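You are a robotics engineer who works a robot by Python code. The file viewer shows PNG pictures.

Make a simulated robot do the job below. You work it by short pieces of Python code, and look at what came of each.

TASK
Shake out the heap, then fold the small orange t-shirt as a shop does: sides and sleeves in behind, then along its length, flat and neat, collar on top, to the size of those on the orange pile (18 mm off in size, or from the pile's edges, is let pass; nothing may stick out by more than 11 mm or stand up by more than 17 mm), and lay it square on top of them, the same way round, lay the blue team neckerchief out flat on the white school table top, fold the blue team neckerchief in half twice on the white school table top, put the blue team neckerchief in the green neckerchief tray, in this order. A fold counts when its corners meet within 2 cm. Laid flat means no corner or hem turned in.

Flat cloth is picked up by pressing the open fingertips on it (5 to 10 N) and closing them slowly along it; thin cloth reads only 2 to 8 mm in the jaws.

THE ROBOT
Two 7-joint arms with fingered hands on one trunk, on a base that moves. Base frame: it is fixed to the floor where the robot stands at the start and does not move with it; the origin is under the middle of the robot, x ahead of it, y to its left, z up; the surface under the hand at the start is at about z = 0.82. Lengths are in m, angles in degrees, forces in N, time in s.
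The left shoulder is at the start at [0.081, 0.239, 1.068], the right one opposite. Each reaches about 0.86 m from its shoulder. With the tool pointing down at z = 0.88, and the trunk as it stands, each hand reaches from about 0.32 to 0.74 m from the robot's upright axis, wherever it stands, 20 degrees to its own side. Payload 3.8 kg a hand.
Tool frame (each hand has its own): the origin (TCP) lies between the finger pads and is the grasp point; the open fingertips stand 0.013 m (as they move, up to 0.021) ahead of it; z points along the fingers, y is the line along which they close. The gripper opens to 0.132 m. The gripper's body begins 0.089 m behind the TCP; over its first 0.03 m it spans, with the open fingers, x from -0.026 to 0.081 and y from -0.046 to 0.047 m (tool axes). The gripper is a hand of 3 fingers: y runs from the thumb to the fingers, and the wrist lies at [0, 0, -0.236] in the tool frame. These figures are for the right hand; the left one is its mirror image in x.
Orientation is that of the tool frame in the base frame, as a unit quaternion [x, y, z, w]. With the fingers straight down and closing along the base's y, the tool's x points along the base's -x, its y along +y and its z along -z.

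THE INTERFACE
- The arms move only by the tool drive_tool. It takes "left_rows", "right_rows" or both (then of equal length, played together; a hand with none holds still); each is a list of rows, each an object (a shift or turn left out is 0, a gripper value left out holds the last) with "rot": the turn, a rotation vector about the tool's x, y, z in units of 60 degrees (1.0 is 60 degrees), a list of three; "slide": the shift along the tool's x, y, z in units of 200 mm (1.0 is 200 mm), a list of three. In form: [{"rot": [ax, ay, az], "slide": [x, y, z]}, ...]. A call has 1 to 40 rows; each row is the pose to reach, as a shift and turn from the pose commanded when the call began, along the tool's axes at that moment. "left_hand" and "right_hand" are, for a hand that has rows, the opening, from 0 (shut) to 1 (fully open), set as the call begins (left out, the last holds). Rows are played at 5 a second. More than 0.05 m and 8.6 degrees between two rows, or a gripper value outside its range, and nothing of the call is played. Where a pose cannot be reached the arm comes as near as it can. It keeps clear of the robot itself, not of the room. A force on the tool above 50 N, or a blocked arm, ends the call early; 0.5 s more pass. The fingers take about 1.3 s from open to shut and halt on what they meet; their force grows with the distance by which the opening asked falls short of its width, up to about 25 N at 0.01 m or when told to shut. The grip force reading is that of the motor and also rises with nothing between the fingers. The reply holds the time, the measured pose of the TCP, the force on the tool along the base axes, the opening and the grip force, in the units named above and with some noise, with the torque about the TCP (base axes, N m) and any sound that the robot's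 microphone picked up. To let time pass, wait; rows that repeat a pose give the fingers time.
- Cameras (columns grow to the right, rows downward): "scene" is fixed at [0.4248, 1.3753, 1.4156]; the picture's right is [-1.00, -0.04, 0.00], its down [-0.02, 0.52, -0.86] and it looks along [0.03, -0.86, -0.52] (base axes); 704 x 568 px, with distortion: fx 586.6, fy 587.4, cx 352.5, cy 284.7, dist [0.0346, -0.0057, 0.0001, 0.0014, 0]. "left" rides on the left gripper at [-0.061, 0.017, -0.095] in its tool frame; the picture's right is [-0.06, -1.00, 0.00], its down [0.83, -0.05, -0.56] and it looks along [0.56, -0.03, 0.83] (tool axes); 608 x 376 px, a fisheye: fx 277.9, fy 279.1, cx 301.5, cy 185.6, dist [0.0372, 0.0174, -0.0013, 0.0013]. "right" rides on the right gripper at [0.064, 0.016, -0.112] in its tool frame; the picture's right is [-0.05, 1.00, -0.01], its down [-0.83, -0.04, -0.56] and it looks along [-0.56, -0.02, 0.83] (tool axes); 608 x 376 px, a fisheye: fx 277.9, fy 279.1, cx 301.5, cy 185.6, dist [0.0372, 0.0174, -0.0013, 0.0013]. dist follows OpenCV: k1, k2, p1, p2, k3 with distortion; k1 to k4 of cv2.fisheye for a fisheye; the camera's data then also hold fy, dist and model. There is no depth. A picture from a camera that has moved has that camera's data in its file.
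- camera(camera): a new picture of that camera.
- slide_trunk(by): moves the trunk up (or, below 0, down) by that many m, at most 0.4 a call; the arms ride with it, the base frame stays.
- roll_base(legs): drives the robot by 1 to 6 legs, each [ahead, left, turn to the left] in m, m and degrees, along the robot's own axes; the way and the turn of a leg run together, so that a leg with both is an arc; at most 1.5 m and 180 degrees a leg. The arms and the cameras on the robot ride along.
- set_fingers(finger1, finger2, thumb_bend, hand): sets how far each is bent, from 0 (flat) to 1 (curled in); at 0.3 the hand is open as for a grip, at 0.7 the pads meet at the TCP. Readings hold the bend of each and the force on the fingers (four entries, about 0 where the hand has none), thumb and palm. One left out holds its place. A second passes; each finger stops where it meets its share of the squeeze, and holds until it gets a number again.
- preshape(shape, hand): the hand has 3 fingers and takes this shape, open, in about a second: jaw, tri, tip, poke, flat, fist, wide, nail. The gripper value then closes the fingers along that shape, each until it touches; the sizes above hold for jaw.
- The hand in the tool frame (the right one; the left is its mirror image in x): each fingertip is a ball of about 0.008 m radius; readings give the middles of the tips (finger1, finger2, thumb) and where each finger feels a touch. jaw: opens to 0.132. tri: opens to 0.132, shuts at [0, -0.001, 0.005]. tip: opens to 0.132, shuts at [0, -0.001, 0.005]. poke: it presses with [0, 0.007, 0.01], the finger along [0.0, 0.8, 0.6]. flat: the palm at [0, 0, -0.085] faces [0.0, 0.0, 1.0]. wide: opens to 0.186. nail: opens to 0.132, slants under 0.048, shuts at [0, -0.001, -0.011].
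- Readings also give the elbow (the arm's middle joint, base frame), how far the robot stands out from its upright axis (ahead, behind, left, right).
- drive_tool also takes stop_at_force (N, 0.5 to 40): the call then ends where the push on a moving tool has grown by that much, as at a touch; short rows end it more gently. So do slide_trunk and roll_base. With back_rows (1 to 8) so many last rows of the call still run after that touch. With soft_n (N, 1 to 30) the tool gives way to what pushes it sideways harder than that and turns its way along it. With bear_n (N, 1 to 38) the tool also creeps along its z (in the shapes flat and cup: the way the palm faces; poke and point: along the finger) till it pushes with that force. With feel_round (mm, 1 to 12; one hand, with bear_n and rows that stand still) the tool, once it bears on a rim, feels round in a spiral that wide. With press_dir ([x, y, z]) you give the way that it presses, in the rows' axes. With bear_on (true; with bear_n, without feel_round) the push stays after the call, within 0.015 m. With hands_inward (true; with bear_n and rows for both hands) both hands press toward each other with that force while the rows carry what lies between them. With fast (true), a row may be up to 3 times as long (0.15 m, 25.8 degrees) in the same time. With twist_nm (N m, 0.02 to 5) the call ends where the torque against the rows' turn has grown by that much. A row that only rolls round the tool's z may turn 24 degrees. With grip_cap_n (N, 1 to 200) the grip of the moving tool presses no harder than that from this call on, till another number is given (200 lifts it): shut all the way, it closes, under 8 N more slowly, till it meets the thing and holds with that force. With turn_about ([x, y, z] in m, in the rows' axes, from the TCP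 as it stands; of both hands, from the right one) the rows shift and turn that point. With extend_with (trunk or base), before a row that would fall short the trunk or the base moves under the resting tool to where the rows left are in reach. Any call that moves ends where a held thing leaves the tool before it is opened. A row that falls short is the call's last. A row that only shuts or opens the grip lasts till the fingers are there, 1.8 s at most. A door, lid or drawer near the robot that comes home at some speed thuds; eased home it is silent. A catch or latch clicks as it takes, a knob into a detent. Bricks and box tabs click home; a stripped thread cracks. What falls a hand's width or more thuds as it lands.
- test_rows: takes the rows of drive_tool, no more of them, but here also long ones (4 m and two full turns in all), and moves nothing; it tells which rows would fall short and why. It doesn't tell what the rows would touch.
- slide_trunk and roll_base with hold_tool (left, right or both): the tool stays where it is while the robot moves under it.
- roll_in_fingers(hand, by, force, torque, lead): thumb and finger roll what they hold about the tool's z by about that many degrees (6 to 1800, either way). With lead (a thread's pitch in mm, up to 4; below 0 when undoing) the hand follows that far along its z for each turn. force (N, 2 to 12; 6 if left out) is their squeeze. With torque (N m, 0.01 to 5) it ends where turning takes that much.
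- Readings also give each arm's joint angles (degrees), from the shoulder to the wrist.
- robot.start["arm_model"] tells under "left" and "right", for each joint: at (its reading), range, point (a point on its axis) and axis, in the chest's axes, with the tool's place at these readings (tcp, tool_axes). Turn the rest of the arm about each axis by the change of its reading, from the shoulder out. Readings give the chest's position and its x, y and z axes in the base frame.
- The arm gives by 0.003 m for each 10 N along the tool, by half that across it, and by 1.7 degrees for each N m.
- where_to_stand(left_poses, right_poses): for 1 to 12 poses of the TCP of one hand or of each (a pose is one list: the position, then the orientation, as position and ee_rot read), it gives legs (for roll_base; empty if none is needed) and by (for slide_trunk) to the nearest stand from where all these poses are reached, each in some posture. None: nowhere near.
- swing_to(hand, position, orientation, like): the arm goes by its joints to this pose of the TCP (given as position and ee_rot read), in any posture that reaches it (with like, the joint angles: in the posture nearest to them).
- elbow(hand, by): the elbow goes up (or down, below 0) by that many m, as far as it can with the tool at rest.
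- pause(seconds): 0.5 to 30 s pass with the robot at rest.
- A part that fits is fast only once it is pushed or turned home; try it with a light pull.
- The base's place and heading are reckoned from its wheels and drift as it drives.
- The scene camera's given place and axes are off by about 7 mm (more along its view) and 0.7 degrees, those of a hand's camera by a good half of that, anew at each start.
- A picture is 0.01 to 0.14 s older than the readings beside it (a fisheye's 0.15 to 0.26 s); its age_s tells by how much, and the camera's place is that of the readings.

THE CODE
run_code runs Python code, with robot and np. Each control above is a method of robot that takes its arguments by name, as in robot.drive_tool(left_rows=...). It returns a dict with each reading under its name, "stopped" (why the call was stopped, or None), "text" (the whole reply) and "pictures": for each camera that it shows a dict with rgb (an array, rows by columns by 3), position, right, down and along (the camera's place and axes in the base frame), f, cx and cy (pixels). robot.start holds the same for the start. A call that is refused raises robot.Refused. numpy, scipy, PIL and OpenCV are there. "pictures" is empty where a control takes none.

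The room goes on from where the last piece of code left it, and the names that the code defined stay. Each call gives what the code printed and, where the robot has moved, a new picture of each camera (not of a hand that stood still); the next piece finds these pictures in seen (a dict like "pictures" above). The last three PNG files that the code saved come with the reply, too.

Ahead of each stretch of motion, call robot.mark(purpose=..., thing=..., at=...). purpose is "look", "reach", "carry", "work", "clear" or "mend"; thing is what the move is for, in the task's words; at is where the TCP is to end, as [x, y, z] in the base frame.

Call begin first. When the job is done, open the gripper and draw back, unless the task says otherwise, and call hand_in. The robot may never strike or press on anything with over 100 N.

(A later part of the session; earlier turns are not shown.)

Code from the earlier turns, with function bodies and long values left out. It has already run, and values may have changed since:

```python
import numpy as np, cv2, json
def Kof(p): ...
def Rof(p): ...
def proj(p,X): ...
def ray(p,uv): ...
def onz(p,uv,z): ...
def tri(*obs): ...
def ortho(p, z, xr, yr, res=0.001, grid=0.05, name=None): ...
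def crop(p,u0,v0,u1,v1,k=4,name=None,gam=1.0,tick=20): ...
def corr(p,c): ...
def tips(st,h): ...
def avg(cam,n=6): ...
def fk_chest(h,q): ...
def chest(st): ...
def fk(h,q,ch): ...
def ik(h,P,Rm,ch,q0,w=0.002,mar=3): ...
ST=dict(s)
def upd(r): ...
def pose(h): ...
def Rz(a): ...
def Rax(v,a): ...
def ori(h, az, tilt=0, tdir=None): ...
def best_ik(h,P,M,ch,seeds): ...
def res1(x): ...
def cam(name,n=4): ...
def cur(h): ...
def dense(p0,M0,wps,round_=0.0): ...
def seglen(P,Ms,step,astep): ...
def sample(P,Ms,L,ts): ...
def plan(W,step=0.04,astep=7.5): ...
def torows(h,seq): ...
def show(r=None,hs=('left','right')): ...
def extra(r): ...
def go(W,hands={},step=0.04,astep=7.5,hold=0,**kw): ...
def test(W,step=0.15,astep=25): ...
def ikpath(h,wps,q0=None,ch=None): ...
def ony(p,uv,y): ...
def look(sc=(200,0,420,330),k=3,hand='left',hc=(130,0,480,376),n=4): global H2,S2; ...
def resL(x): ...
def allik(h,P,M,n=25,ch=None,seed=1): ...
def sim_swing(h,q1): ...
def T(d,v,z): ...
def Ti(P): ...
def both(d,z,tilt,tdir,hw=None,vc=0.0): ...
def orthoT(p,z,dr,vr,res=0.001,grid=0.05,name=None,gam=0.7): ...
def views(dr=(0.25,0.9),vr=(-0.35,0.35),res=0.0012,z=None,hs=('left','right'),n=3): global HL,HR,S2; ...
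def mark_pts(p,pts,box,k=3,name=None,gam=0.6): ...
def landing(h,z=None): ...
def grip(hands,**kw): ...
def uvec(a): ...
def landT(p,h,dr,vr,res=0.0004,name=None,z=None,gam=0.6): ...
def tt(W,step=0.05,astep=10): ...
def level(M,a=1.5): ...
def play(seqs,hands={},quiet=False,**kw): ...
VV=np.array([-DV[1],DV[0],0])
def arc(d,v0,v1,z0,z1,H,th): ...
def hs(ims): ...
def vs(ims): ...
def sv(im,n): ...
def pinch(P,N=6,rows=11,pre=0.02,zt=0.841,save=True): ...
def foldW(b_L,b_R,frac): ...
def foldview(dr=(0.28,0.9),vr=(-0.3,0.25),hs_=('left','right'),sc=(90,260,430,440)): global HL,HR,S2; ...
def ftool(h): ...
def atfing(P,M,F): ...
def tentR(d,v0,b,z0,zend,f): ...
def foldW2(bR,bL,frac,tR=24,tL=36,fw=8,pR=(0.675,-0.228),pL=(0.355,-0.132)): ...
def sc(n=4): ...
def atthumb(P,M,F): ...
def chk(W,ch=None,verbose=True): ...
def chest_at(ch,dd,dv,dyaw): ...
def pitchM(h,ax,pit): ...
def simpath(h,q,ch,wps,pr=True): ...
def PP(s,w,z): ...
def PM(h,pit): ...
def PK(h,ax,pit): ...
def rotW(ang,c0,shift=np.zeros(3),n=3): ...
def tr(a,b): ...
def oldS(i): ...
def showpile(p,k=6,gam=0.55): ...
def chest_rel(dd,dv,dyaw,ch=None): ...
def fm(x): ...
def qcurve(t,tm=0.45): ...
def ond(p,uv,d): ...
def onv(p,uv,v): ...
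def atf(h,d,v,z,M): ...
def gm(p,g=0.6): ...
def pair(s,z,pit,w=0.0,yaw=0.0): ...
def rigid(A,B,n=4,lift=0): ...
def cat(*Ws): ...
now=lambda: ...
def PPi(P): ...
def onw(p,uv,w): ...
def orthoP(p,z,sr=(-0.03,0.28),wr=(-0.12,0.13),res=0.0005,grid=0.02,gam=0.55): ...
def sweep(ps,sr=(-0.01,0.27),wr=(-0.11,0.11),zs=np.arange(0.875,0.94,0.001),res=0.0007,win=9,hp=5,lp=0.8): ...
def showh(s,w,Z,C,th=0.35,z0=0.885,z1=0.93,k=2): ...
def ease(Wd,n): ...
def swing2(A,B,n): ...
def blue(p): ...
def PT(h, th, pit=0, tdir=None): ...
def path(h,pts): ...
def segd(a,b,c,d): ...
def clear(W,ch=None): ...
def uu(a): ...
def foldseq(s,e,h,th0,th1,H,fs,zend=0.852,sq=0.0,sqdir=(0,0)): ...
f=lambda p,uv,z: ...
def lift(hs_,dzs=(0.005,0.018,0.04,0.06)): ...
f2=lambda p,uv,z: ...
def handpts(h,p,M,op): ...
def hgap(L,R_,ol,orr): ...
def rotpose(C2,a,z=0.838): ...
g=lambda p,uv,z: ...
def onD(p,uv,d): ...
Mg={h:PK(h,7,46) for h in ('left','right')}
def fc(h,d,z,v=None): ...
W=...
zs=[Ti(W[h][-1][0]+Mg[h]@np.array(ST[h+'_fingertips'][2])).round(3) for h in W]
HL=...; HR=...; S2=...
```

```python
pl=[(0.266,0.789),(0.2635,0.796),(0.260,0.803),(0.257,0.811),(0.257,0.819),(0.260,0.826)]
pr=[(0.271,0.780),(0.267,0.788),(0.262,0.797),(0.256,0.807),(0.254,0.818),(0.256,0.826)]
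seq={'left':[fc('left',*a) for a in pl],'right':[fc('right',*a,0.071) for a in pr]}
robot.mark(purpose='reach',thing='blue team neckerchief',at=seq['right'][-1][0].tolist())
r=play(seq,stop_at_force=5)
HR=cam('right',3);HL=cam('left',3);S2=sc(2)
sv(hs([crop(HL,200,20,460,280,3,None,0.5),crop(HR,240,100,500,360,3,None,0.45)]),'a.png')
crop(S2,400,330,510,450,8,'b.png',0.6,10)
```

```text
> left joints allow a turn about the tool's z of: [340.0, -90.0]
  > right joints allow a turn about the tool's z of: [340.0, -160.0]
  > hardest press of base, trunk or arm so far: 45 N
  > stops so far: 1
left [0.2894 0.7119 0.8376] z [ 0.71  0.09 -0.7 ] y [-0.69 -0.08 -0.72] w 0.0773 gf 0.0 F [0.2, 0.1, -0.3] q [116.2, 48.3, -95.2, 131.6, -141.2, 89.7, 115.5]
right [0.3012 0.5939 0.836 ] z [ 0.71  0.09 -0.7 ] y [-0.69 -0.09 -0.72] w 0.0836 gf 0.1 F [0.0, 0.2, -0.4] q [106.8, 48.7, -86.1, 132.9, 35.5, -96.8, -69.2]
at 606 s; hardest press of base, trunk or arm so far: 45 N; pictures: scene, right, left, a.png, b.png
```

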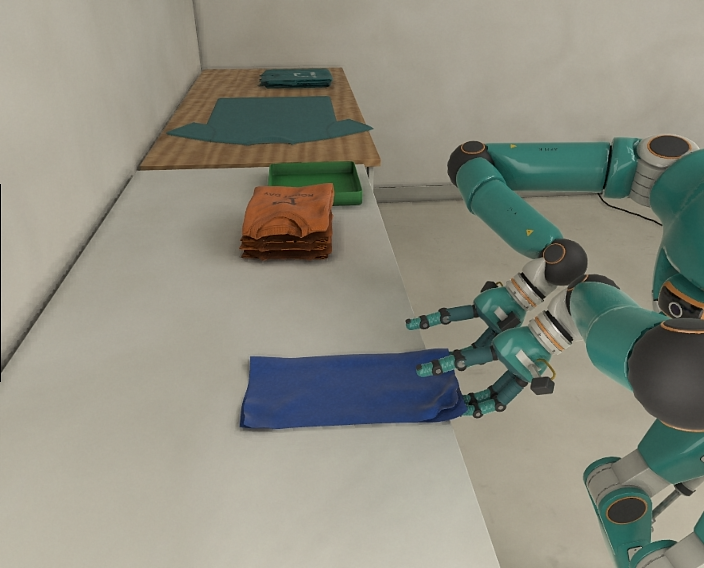

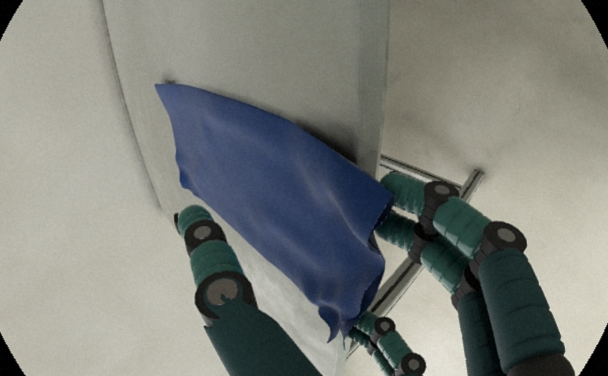

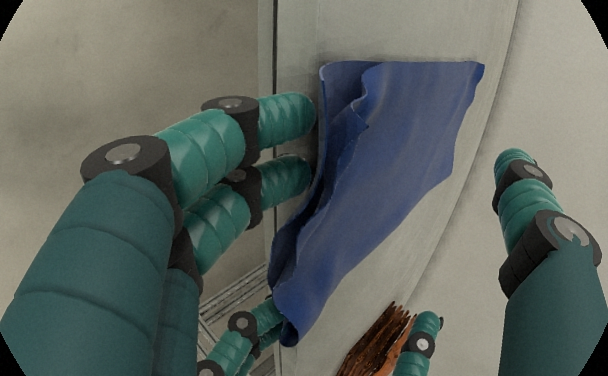

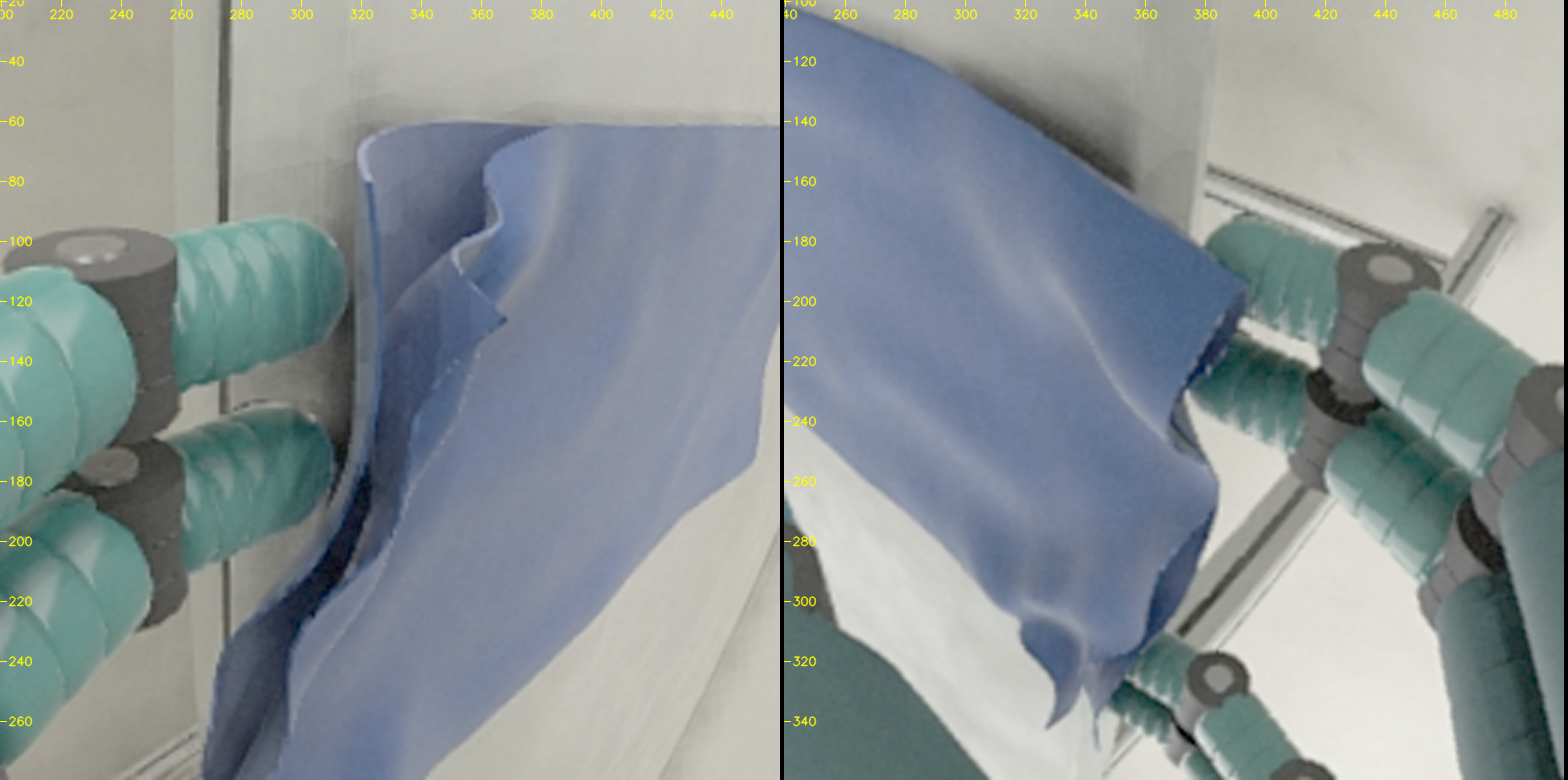

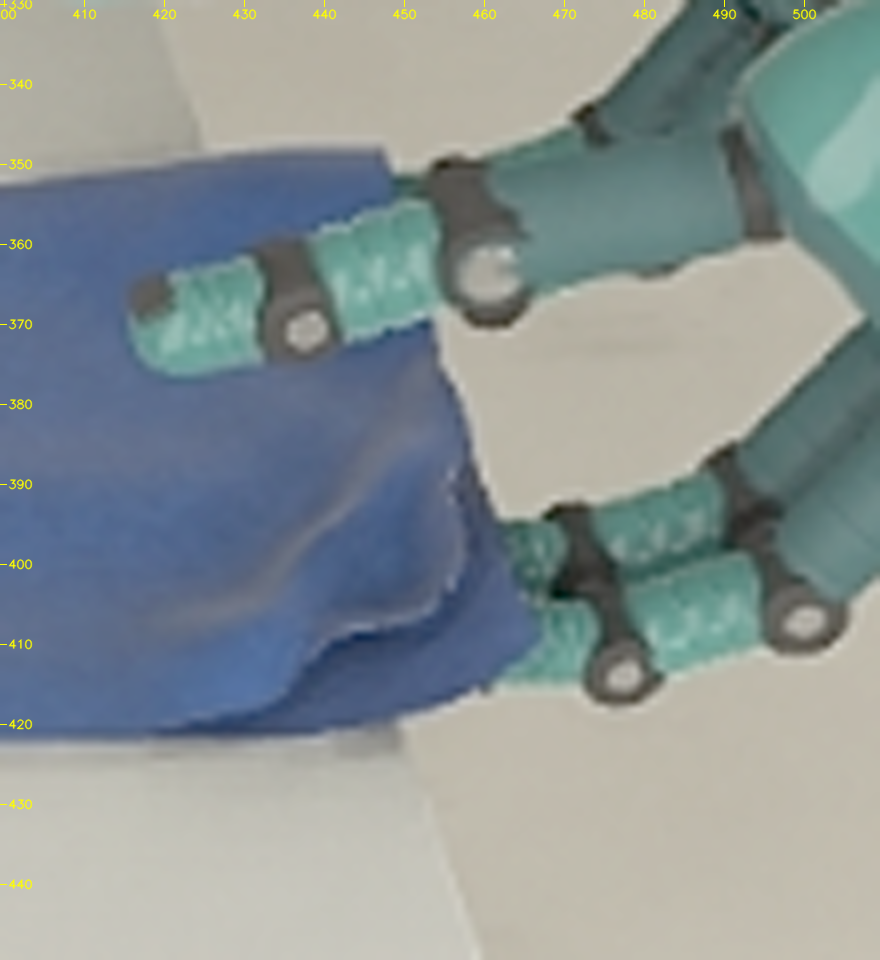

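```python
for nm,h,o in (('F1','right',[(HR,(393,197)),(S2,(447.5,348.5))]),('F1b','right',[(HR,(393,197)),(HL,(288,347))]),('Llow','left',[(HL,(323,80)),(HR,(345,349))]),('Lup','left',[(HL,(368,126)),(HR,(328,342))])):
    X,e=tri(*o);p,M=pose(h);print(nm,Ti(X),e,'tool',(M.T@(X-p)).round(4))
```

```text
F1 [0.2475 0.0567 0.8346] [0.0004, 0.0004] tool [ 0.0139  0.0091 -0.0073]
F1b [0.2491 0.0572 0.8354] [0.0022, 0.0022] tool [ 0.0134  0.0073 -0.0067]
Llow [0.2558 0.2157 0.8414] [0.0012, 0.0012] tool [-0.0265  0.0013 -0.0067]
Lup [0.2669 0.2026 0.851 ] [0.0012, 0.0012] tool [-0.0134 -0.0133 -0.0055]
at 606 s; hardest press of base, trunk or arm so far: 45 N; pictures: none, as the robot has not moved
```

```python
robot.mark(purpose='work',thing='blue team neckerchief',at=pose('right')[0].tolist())
r=play({'left':[fc('left',0.262,0.826)],'right':[fc('right',0.260,0.824,0.071)]},quiet=True)
for h in ('left','right'): upd(robot.set_fingers(thumb_bend=0.72,hand=h))
upd(robot.pause(seconds=1.0))
print(ST['left_fingertips'],ST['right_fingertips'])
HR=cam('right',2);HL=cam('left',2)
sv(hs([crop(HL,220,40,440,260,4,None,0.5),crop(HR,280,110,500,330,4,None,0.45)]),'a.png')
```

```text
> left joints allow a turn about the tool's z of: [340.0, -90.0]
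  > right joints allow a turn about the tool's z of: [310.0, -160.0]
  > hardest press of base, trunk or arm so far: 45 N
  > stops so far: 1
[[-0.0119, 0.01, 0.0064], [0.012, 0.01, 0.0057], [-0.0001, -0.0067, 0.0028]] [[0.0116, 0.0095, 0.0056], [-0.0121, 0.0099, 0.0045], [0.0001, -0.0064, 0.0034]]
at 610 s; hardest press of base, trunk or arm so far: 45 N; pictures: scene, right, left, a.png
```

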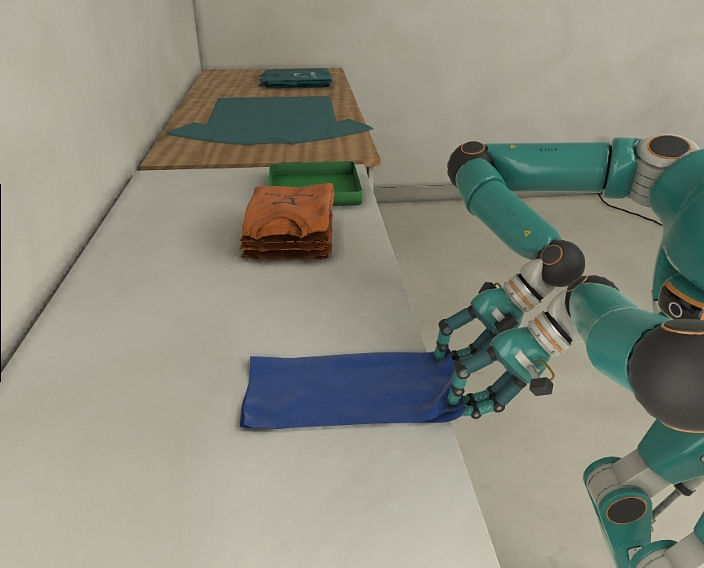

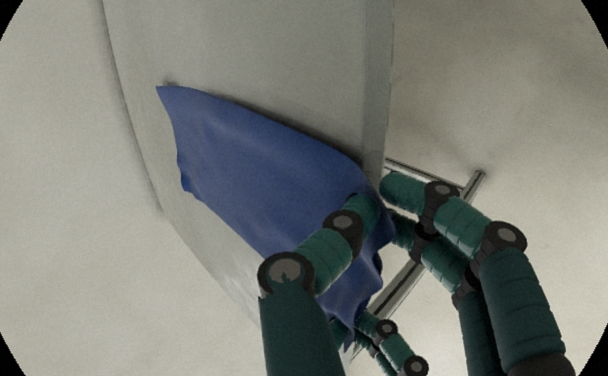

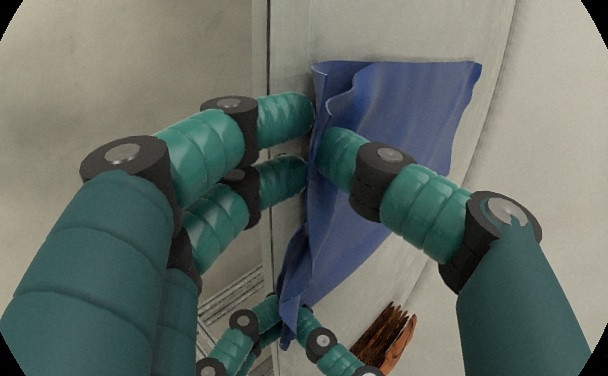

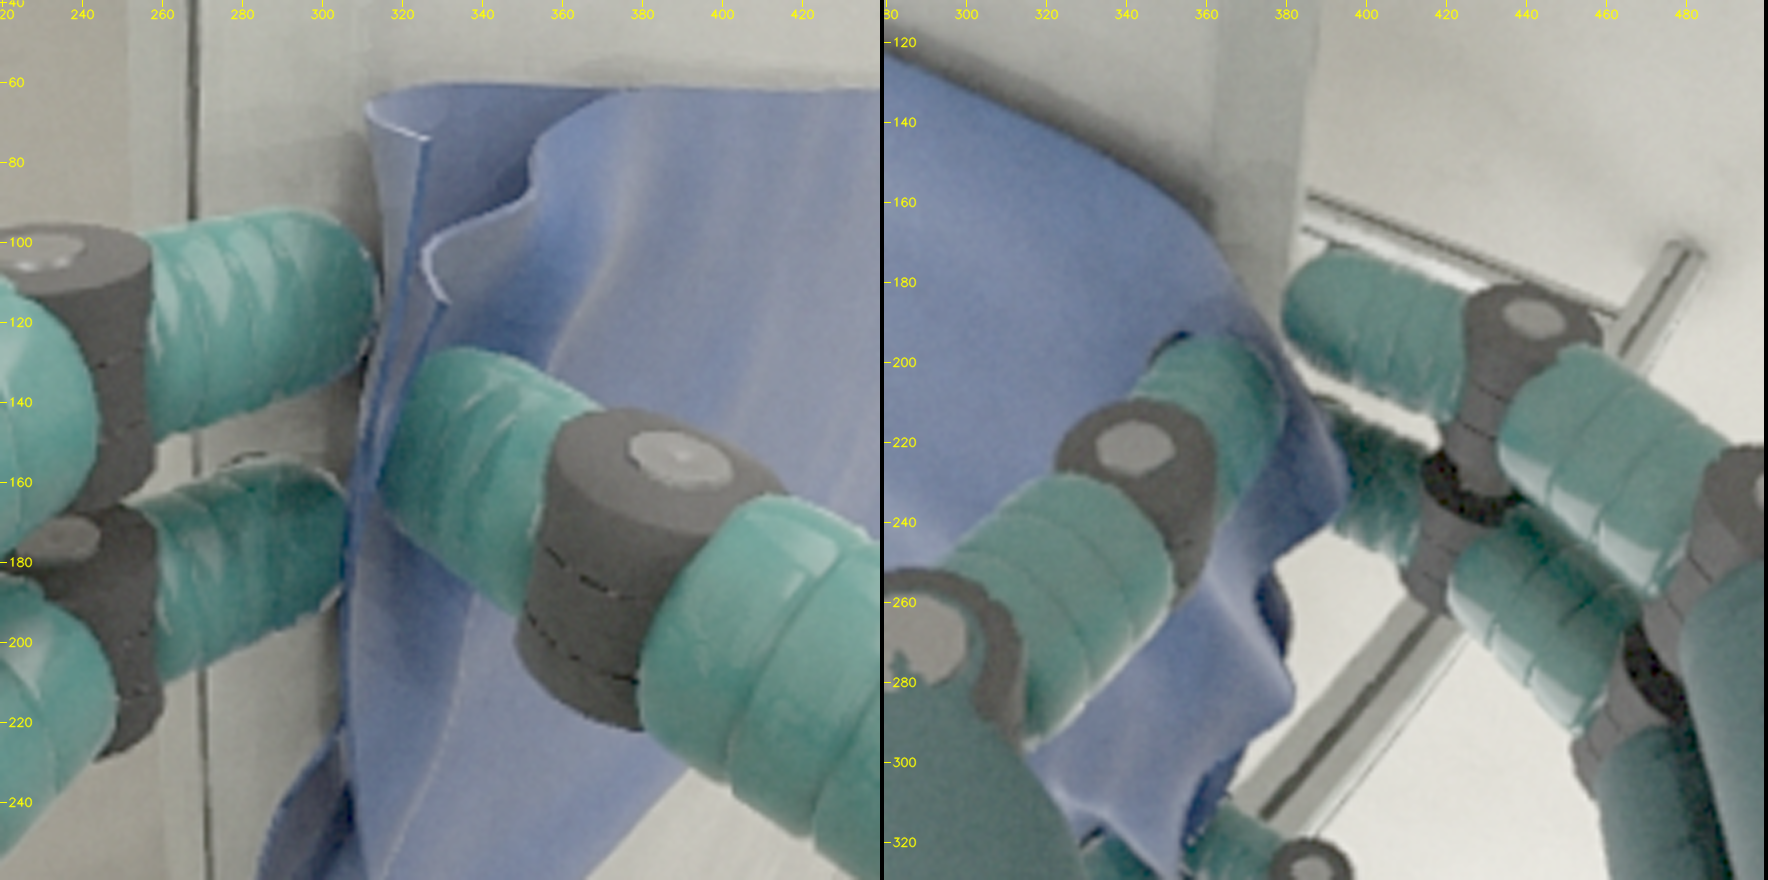

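```python
r=grip({'right':0},grip_cap_n=14)
print(ST['right_fingertips'],ST['left_finger_force'],ST['left_finger forces'],ST['left_bend'])
p,M=pose('left')
r=play({'left':[(p+VV*x+[0,0,0.001],M) for x in (0.003,0.006,0.009,0.010)]},quiet=True)
HR=cam('right',2);HL=cam('left',2)
sv(hs([crop(HL,220,40,440,260,4,None,0.5),crop(HR,280,150,500,370,4,None,0.45)]),'a.png');print(ST['left_fingertips'],ST['left_ft_force'])
```

```text
> right joints allow a turn about the tool's z of: [310.0, -160.0]
  > hardest press of base, trunk or arm so far: 45 N
  > stops so far: 1
right [0.3053 0.5945 0.835 ] z [ 0.71  0.09 -0.69] y [-0.69 -0.08 -0.72] w 0.0 gf 7.5 F [0.1, 0.4, -0.1] q [106.7, 48.6, -86.0, 132.0, 35.6, -96.6, -69.3]
[[0.0115, 0.0055, 0.0063], [-0.0122, 0.0076, 0.0089], [0.0, -0.0072, 0.0059]] 0.0 [0.0, 0.0, 0.0, 0.0, 0.0, 0.0] [0.69, 0.69, 0.71]
  > left joints allow a turn about the tool's z of: [330.0, -90.0]
  > hardest press of base, trunk or arm so far: 45 N
  > stops so far: 1
[[-0.0119, 0.01, 0.0064], [0.012, 0.01, 0.0057], [-0.0001, -0.0067, 0.0039]] [0.0, 0.0, 0.0]
at 613 s; hardest press of base, trunk or arm so far: 45 N; pictures: scene, right, left, a.png
```

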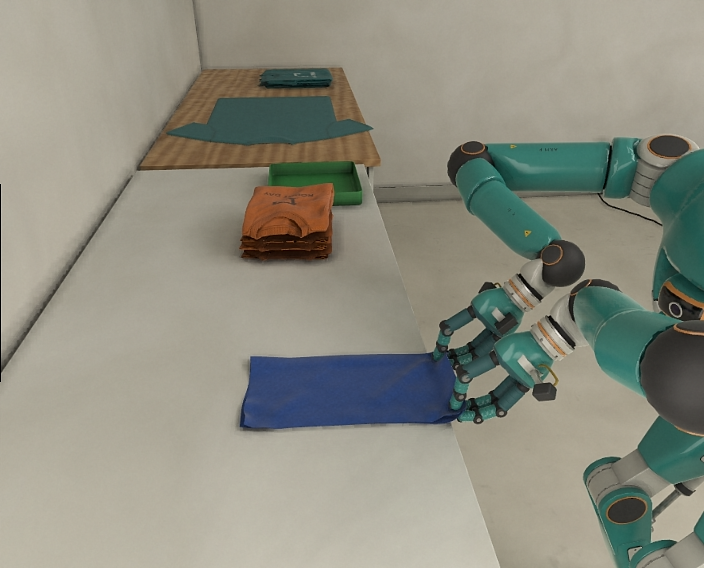

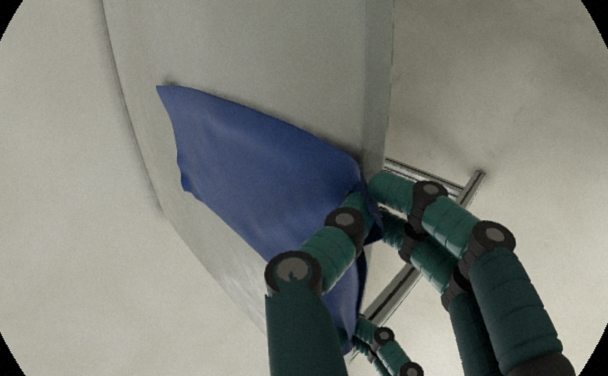

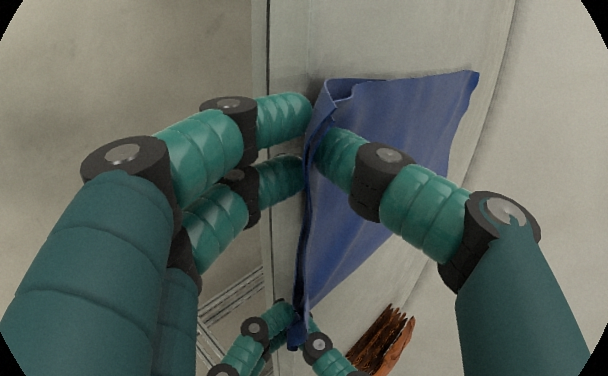

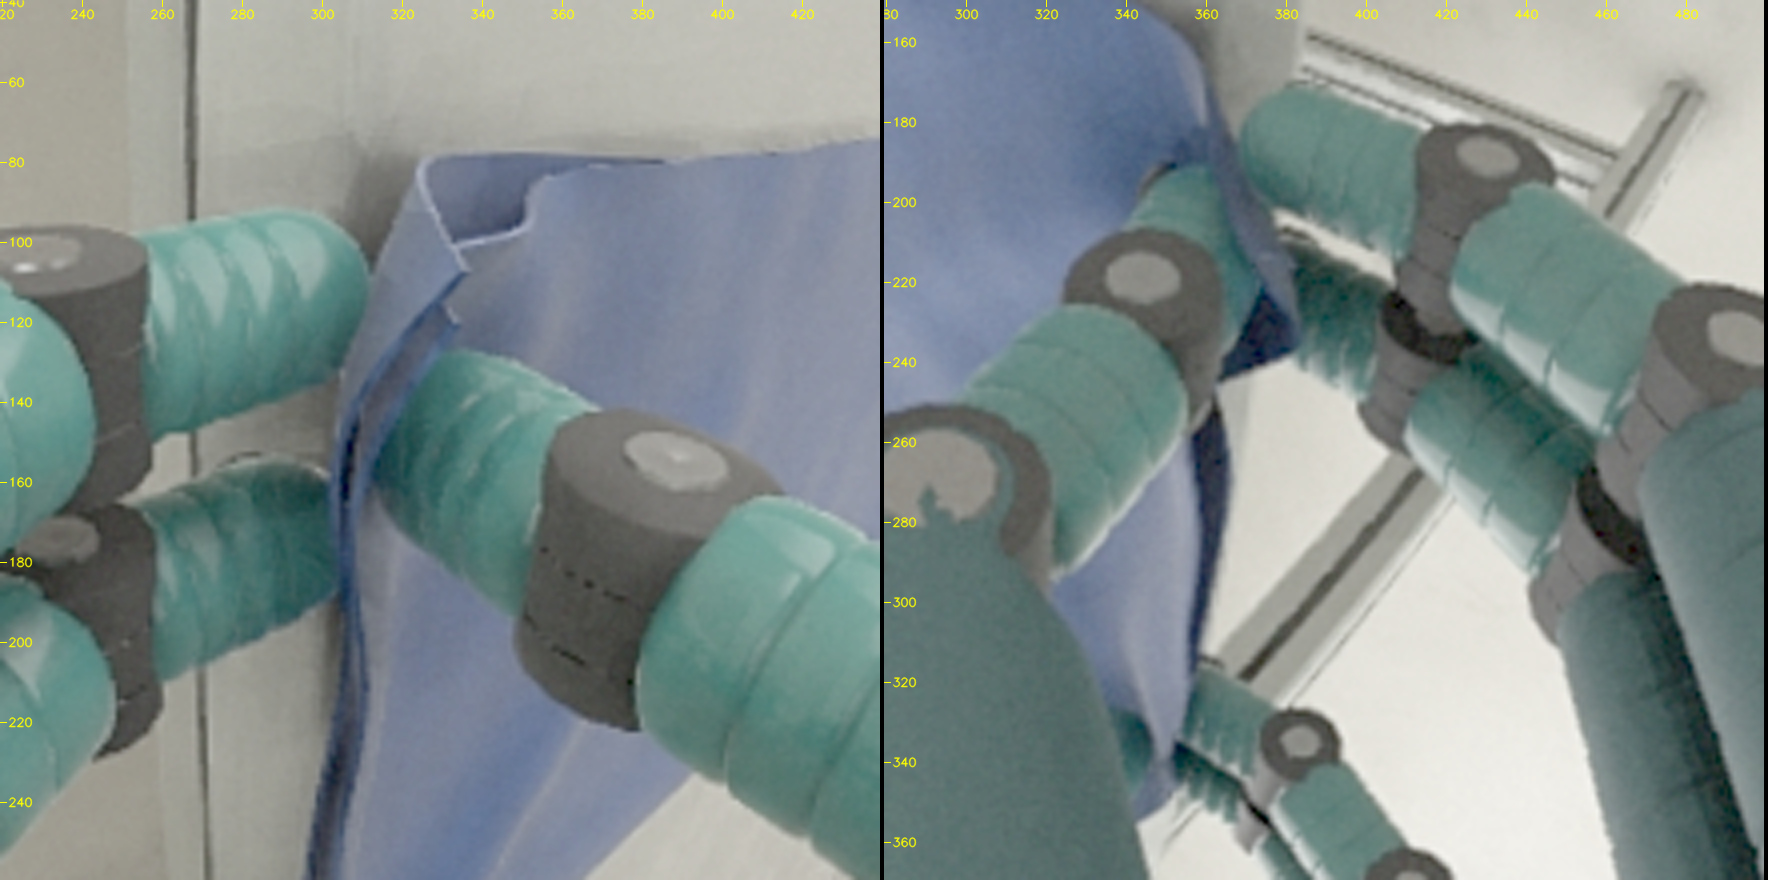

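```python
r=grip({'left':0},grip_cap_n=15)
if ST['left_finger_force']<10: r=grip({'left':0,'right':0},grip_cap_n=15)
print(ST['left_fingertips'],ST['right_fingertips'],ST['left_finger_force'],ST['right_finger_force'])
vL,vR=0.198,0.072
pts=[(0.266,0.855,46),(0.27,0.90,38),(0.277,0.96,28),(0.283,1.02,18)]
W={'left':[(T(d,vL,z),PK('left',7,p)) for d,z,p in pts],'right':[(T(d,vR,z),PK('right',7,p)) for d,z,p in pts]}
if chk(W):
    robot.mark(purpose='work',thing='blue team neckerchief',at=T(0.44,vR,0.85).tolist())
    r=go(W,{'left':0,'right':0},step=0.025,grip_cap_n=15)
    HR=cam('right',2);HL=cam('left',2);S2=sc(3)
    crop(S2,290,200,500,450,4,'b.png',0.55)
    print(ST['left_fingertips'],ST['right_fingertips'],ST['left_finger_force'],ST['right_finger_force'])
```

```text
> left joints allow a turn about the tool's z of: [330.0, -90.0]
  > hardest press of base, trunk or arm so far: 45 N
  > stops so far: 1
left [0.2901 0.7234 0.8381] z [ 0.72  0.09 -0.69] y [-0.69 -0.08 -0.72] w 0.0 gf 7.6 F [0.2, 0.0, -0.1] q [116.7, 50.5, -96.7, 132.8, -142.3, 88.4, 115.6]
  > left joints allow a turn about the tool's z of: [330.0, -90.0]
  > right joints allow a turn about the tool's z of: [310.0, -160.0]
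  > hardest press of base, trunk or arm so far: 45 N
  > stops so far: 1
left [0.2901 0.7233 0.8382] z [ 0.72  0.09 -0.69] y [-0.69 -0.08 -0.72] w 0.0 gf 14.8 F [0.2, -0.2, -0.1] q [116.7, 50.5, -96.6, 132.8, -142.3, 88.4, 115.6]
right [0.3054 0.5946 0.835 ] z [ 0.71  0.09 -0.69] y [-0.69 -0.08 -0.72] w 0.0 gf 15.1 F [0.1, 0.8, 0.1] q [106.7, 48.5, -86.0, 132.0, 35.5, -96.6, -69.3]
[[-0.0121, 0.0048, 0.0056], [0.0127, 0.0055, 0.0053], [-0.0001, -0.0061, 0.0057]] [[0.0113, 0.0051, 0.006], [-0.0119, 0.0059, 0.0065], [-0.0003, -0.0065, 0.005]] 14.8 15.1
left ok margins [37. 76. 55. 12. 32. 24. 61.] q4max 132 |q6|min 83 elbow zmin 1.132 err 0.0 end [133.  56. -76. 104. -84.  91.  76.]
right ok margins [46. 74. 66. 13. 74. 14. 72.] q4max 131 |q6|min 94 elbow zmin 1.083 err 0.0 end [ 124.   53.  -63.  104.   90. -101. -100.]
  > left joints allow a turn about the tool's z of: [240.0, -90.0]
  > right joints allow a turn about the tool's z of: [270.0, -70.0]
  > hardest press of base, trunk or arm so far: 45 N
  > stops so far: 1
left [0.3103 0.7241 1.0204] z [ 0.3   0.03 -0.95] y [-0.95 -0.11 -0.3 ] w 0.0 gf 15.2 F [0.0, -0.2, -0.7] q [135.4, 56.7, -78.3, 103.5, -82.7, 89.5, 75.6]
right [0.3244 0.5981 1.0196] z [ 0.31  0.04 -0.95] y [-0.94 -0.11 -0.31] w 0.0 gf 15.0 F [1.0, 1.0, 0.1] q [126.0, 53.4, -64.9, 103.8, 91.1, -99.6, -100.1]
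[[-0.0121, 0.0048, 0.0056], [0.0127, 0.0055, 0.0053], [-0.0001, -0.0061, 0.0057]] [[0.0113, 0.0051, 0.006], [-0.0119, 0.0059, 0.0065], [-0.0003, -0.0065, 0.005]] 15.2 15.0
at 616 s; hardest press of base, trunk or arm so far: 45 N; pictures: scene, right, left, b.png
```

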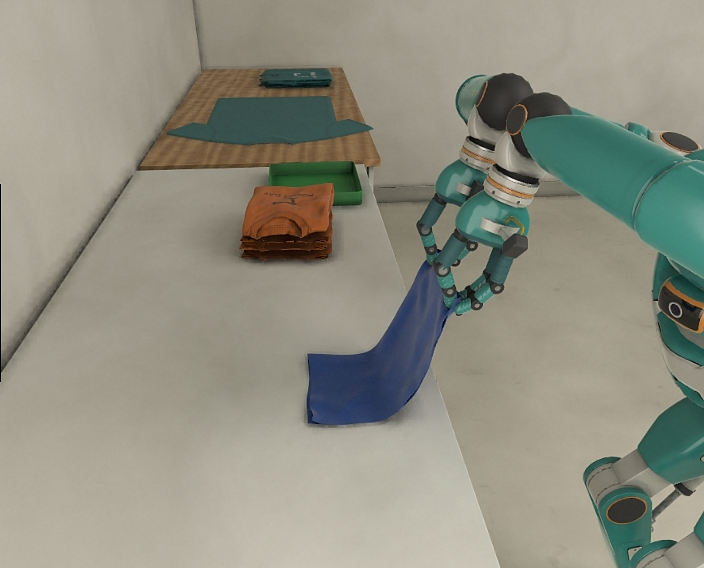

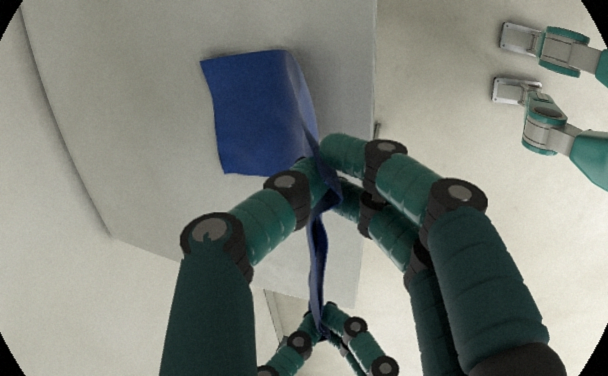

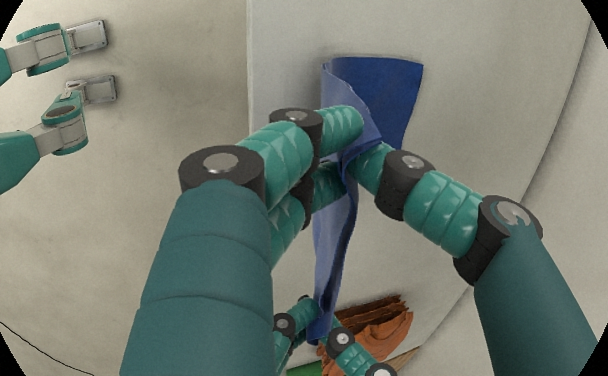

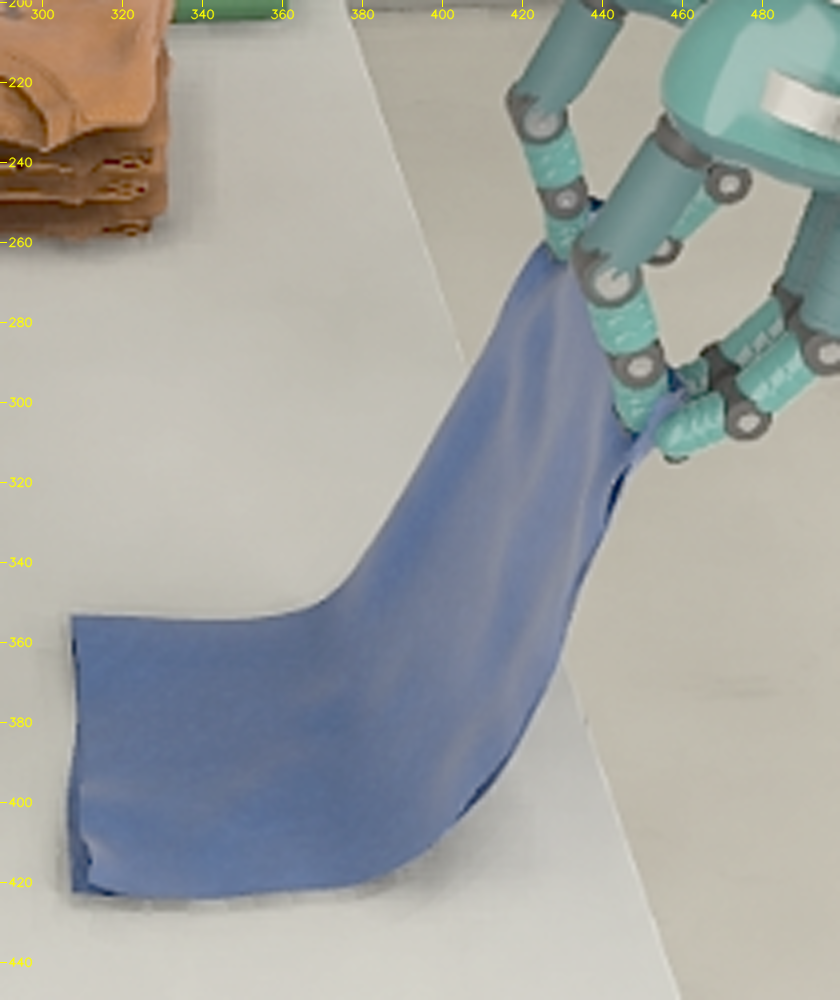

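```python
print('FL',g(HL,(423,65),0.826),g(HR,(223,173),0.826),g(S2,(307.5,423),0.826))
print('FR',g(HR,(200,61),0.826),g(S2,(307.5,353.5),0.827))
print('edge',g(HL,(247,40),0.823),g(HR,(376,40),0.823))
for h,p in (('left',HL),('right',HR)): print([np.round(proj(p,t)) for t in tips(ST,h)],[np.round(proj(S2,t)) for t in tips(ST,h)])
sv(hs([crop(HL,280,40,440,240,5,None,0.5),crop(HR,260,100,400,300,5,None,0.45)]),'a.png')
```

```text
FL [0.4824 0.206  0.826 ] [0.4814 0.2116 0.826 ] [0.4863 0.2027 0.826 ]
FR [0.483  0.0478 0.826 ] [0.482  0.0383 0.827 ]
edge [0.2728 0.2243 0.823 ] [0.273  0.0305 0.823 ]
[array([[338., 125.]]), array([[329., 183.]]), array([[362., 156.]])] [array([[461., 308.]]), array([[457., 298.]]), array([[451., 302.]])]
[array([[328., 149.]]), array([[330., 193.]]), array([[302., 174.]])] [array([[437., 256.]]), array([[441., 264.]]), array([[432., 257.]])]
at 616 s; hardest press of base, trunk or arm so far: 45 N; pictures: a.png
```

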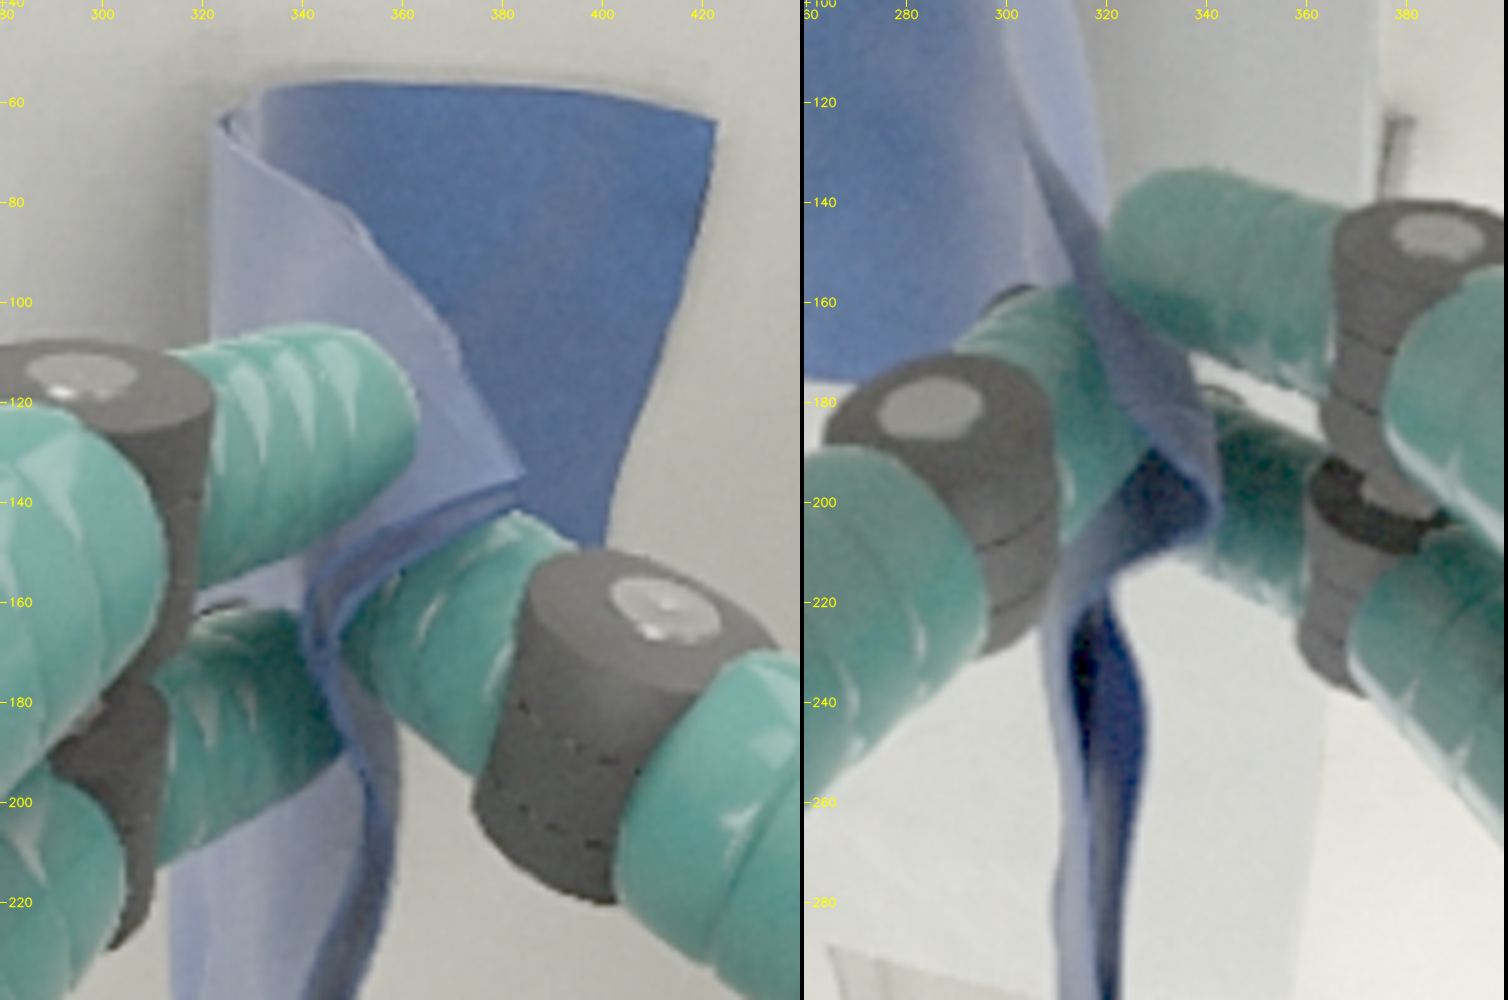

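```python
vL,vR=0.191,0.065
pts=[(0.260,1.024,18,0.003),(0.288,0.978,12,0.001),(0.32,0.953,7,0),(0.36,0.92,3,0),(0.395,0.888,0,0),(0.42,0.868,0,0)]
W={'left':[(T(d,vL+o,z),PK('left',7,p)) for d,z,p,o in pts],'right':[(T(d,vR+o,z),PK('right',7,p)) for d,z,p,o in pts]}
Wt=cat(W,{'left':[(T(0.443,vL,0.848),PK('left',7,0))],'right':[(T(0.443,vR,0.848),PK('right',7,0))]})
if chk(Wt):
    r=go(W,step=0.022)
    HR=cam('right',3);HL=cam('left',3);S2=sc(3)
    crop(S2,290,300,470,450,6,'b.png',0.55)
    sv(hs([orthoT(HL,0.827,(0.26,0.50),(0.0,0.26),0.0003,0.02,gam=0.45),orthoT(HR,0.827,(0.26,0.50),(0.0,0.26),0.0003,0.02,gam=0.42)]),'a.png')
```

```text
left ok margins [34. 42. 63. 20. 82. 25. 93.] q4max 106 |q6|min 88 elbow zmin 1.086 err 0.0 end [120.  19. -84.  22. -81.  89.  27.]
right ok margins [44. 48. 74. 31. 71. 15. 25.] q4max 107 |q6|min 91 elbow zmin 1.079 err 0.0 end [ 116.   25.  -73.   33.   89.  -91. -147.]
  > left joints allow a turn about the tool's z of: [210.0, -130.0]
  > right joints allow a turn about the tool's z of: [310.0, -30.0]
  > hardest press of base, trunk or arm so far: 45 N
  > stops so far: 1
left [0.4459 0.7325 0.8684] z [ 0.  0. -1.] y [-0.99 -0.12 -0.  ] w 0.0 gf 15.2 F [0.4, -0.9, -0.6] q [120.8, 29.5, -83.0, 43.8, -80.9, 88.8, 39.0]
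right [0.4618 0.6078 0.8683] z [-0. -0. -1.] y [-0.99 -0.13  0.  ] w 0.0 gf 14.8 F [1.1, 2.5, 0.3] q [115.8, 32.2, -71.4, 47.9, 89.0, -93.5, -138.1]
at 620 s; hardest press of base, trunk or arm so far: 45 N; pictures: scene, right, left, b.png, a.png
```

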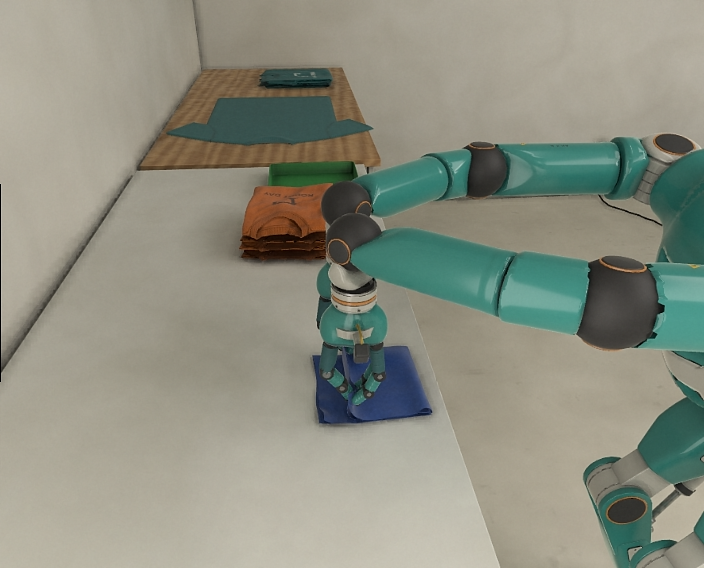

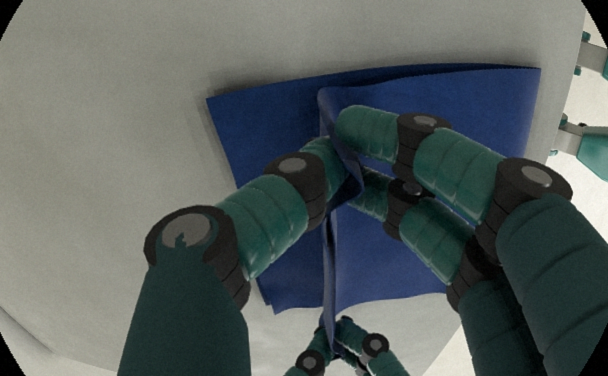

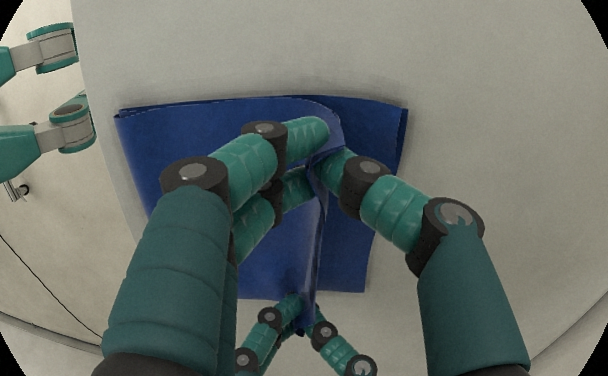

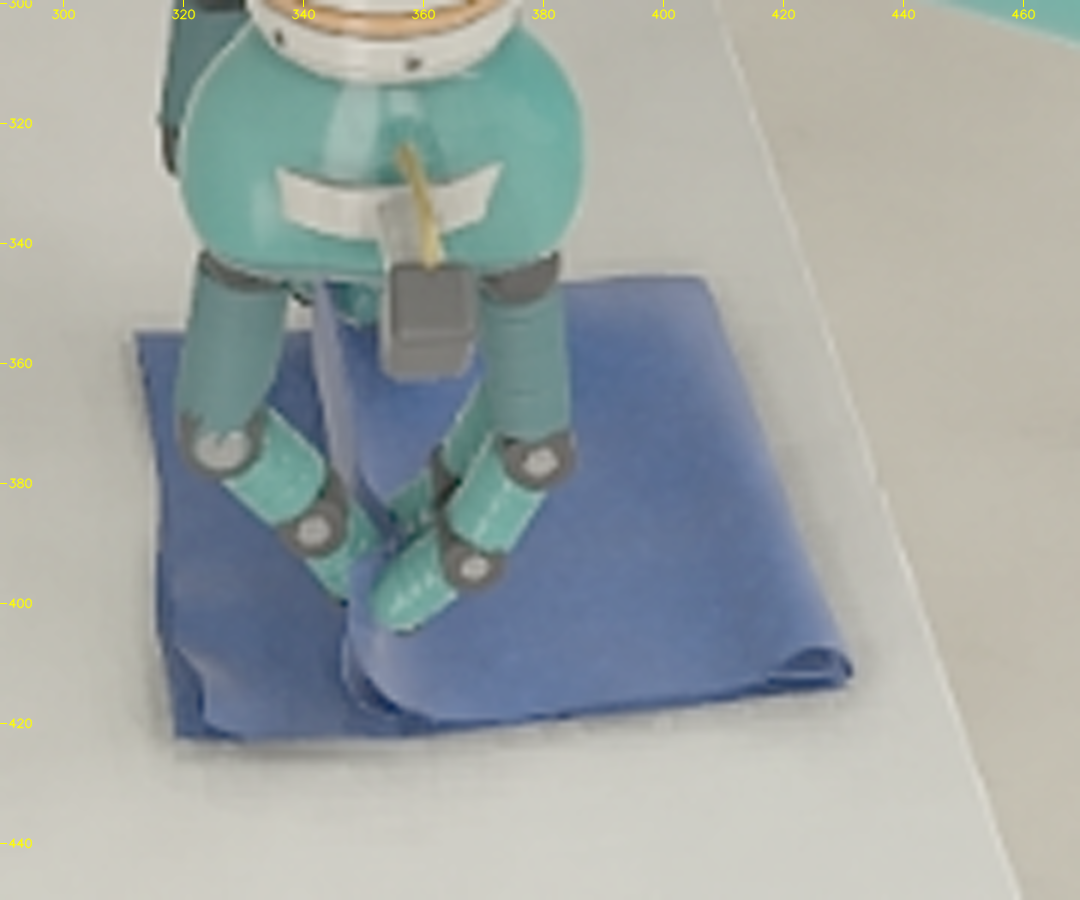

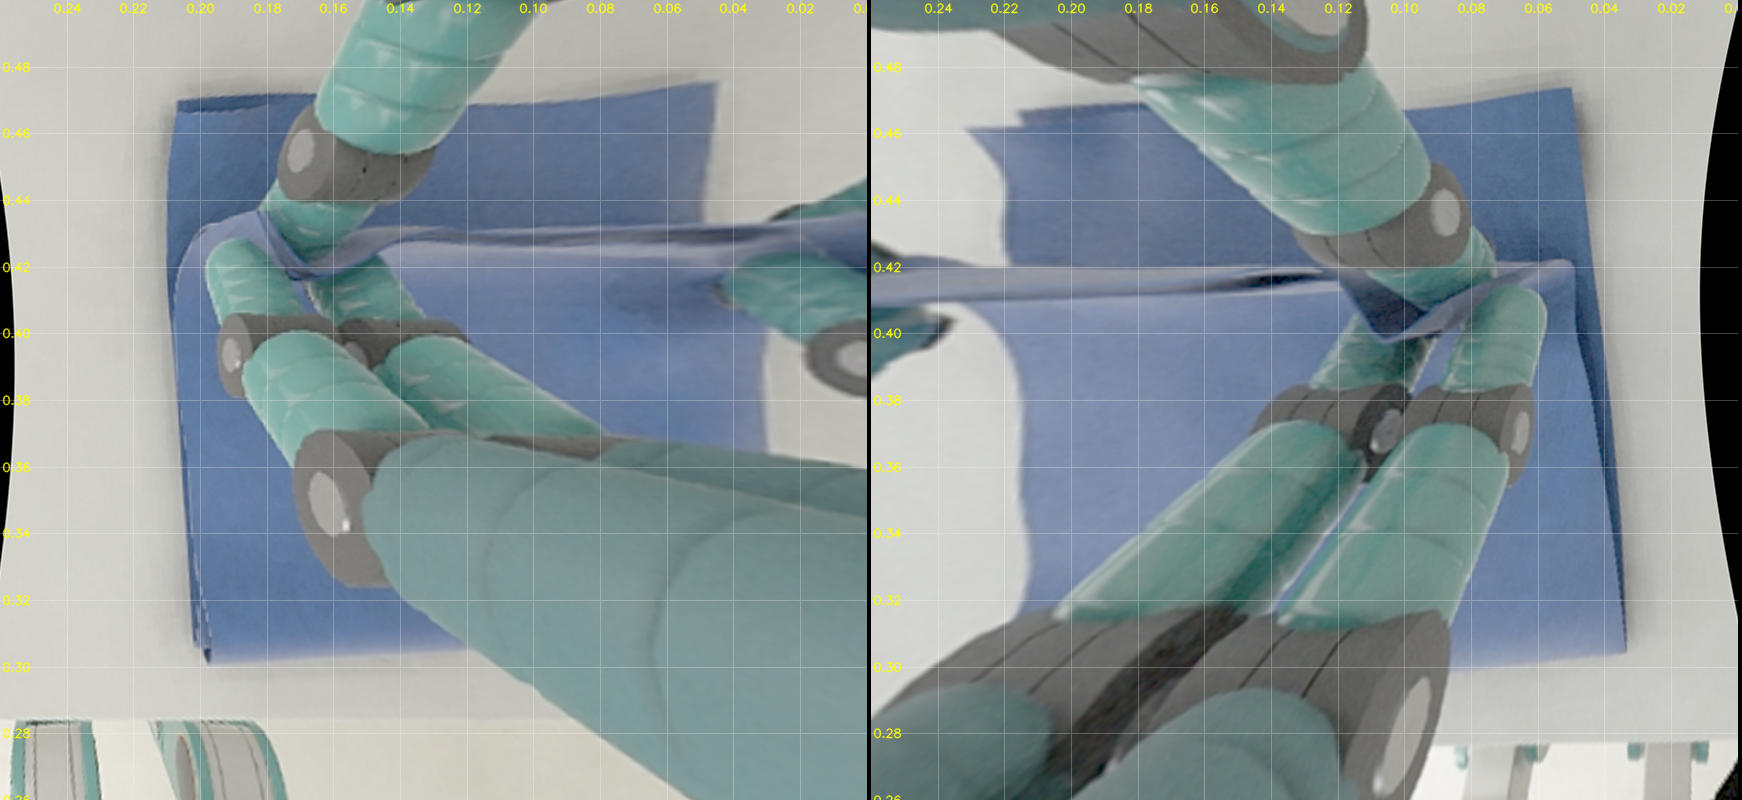

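```python
S2=sc(3); HL=cam('left',2); HR=cam('right',2)
print(now())
for h in ('left','right'):
    p,M=cur(h); print(h,Ti(p))
import inspect
```

```text
{'left': (array([0.4459, 0.7325, 0.8684]), array([[ 0.1229, -0.9924,  0.0013],
       [-0.9924, -0.1228,  0.0015],
       [-0.0013, -0.0015, -1.    ]])), 'right': (array([0.4618, 0.6078, 0.8683]), array([[ 0.1257, -0.9921, -0.0013],
       [-0.9921, -0.1257, -0.0015],
       [ 0.0013,  0.0015, -1.    ]]))}
left [0.4195 0.1906 0.8684]
right [0.42   0.0649 0.8683]
at 620 s; hardest press of base, trunk or arm so far: 45 N; pictures: none, as the robot has not moved
```

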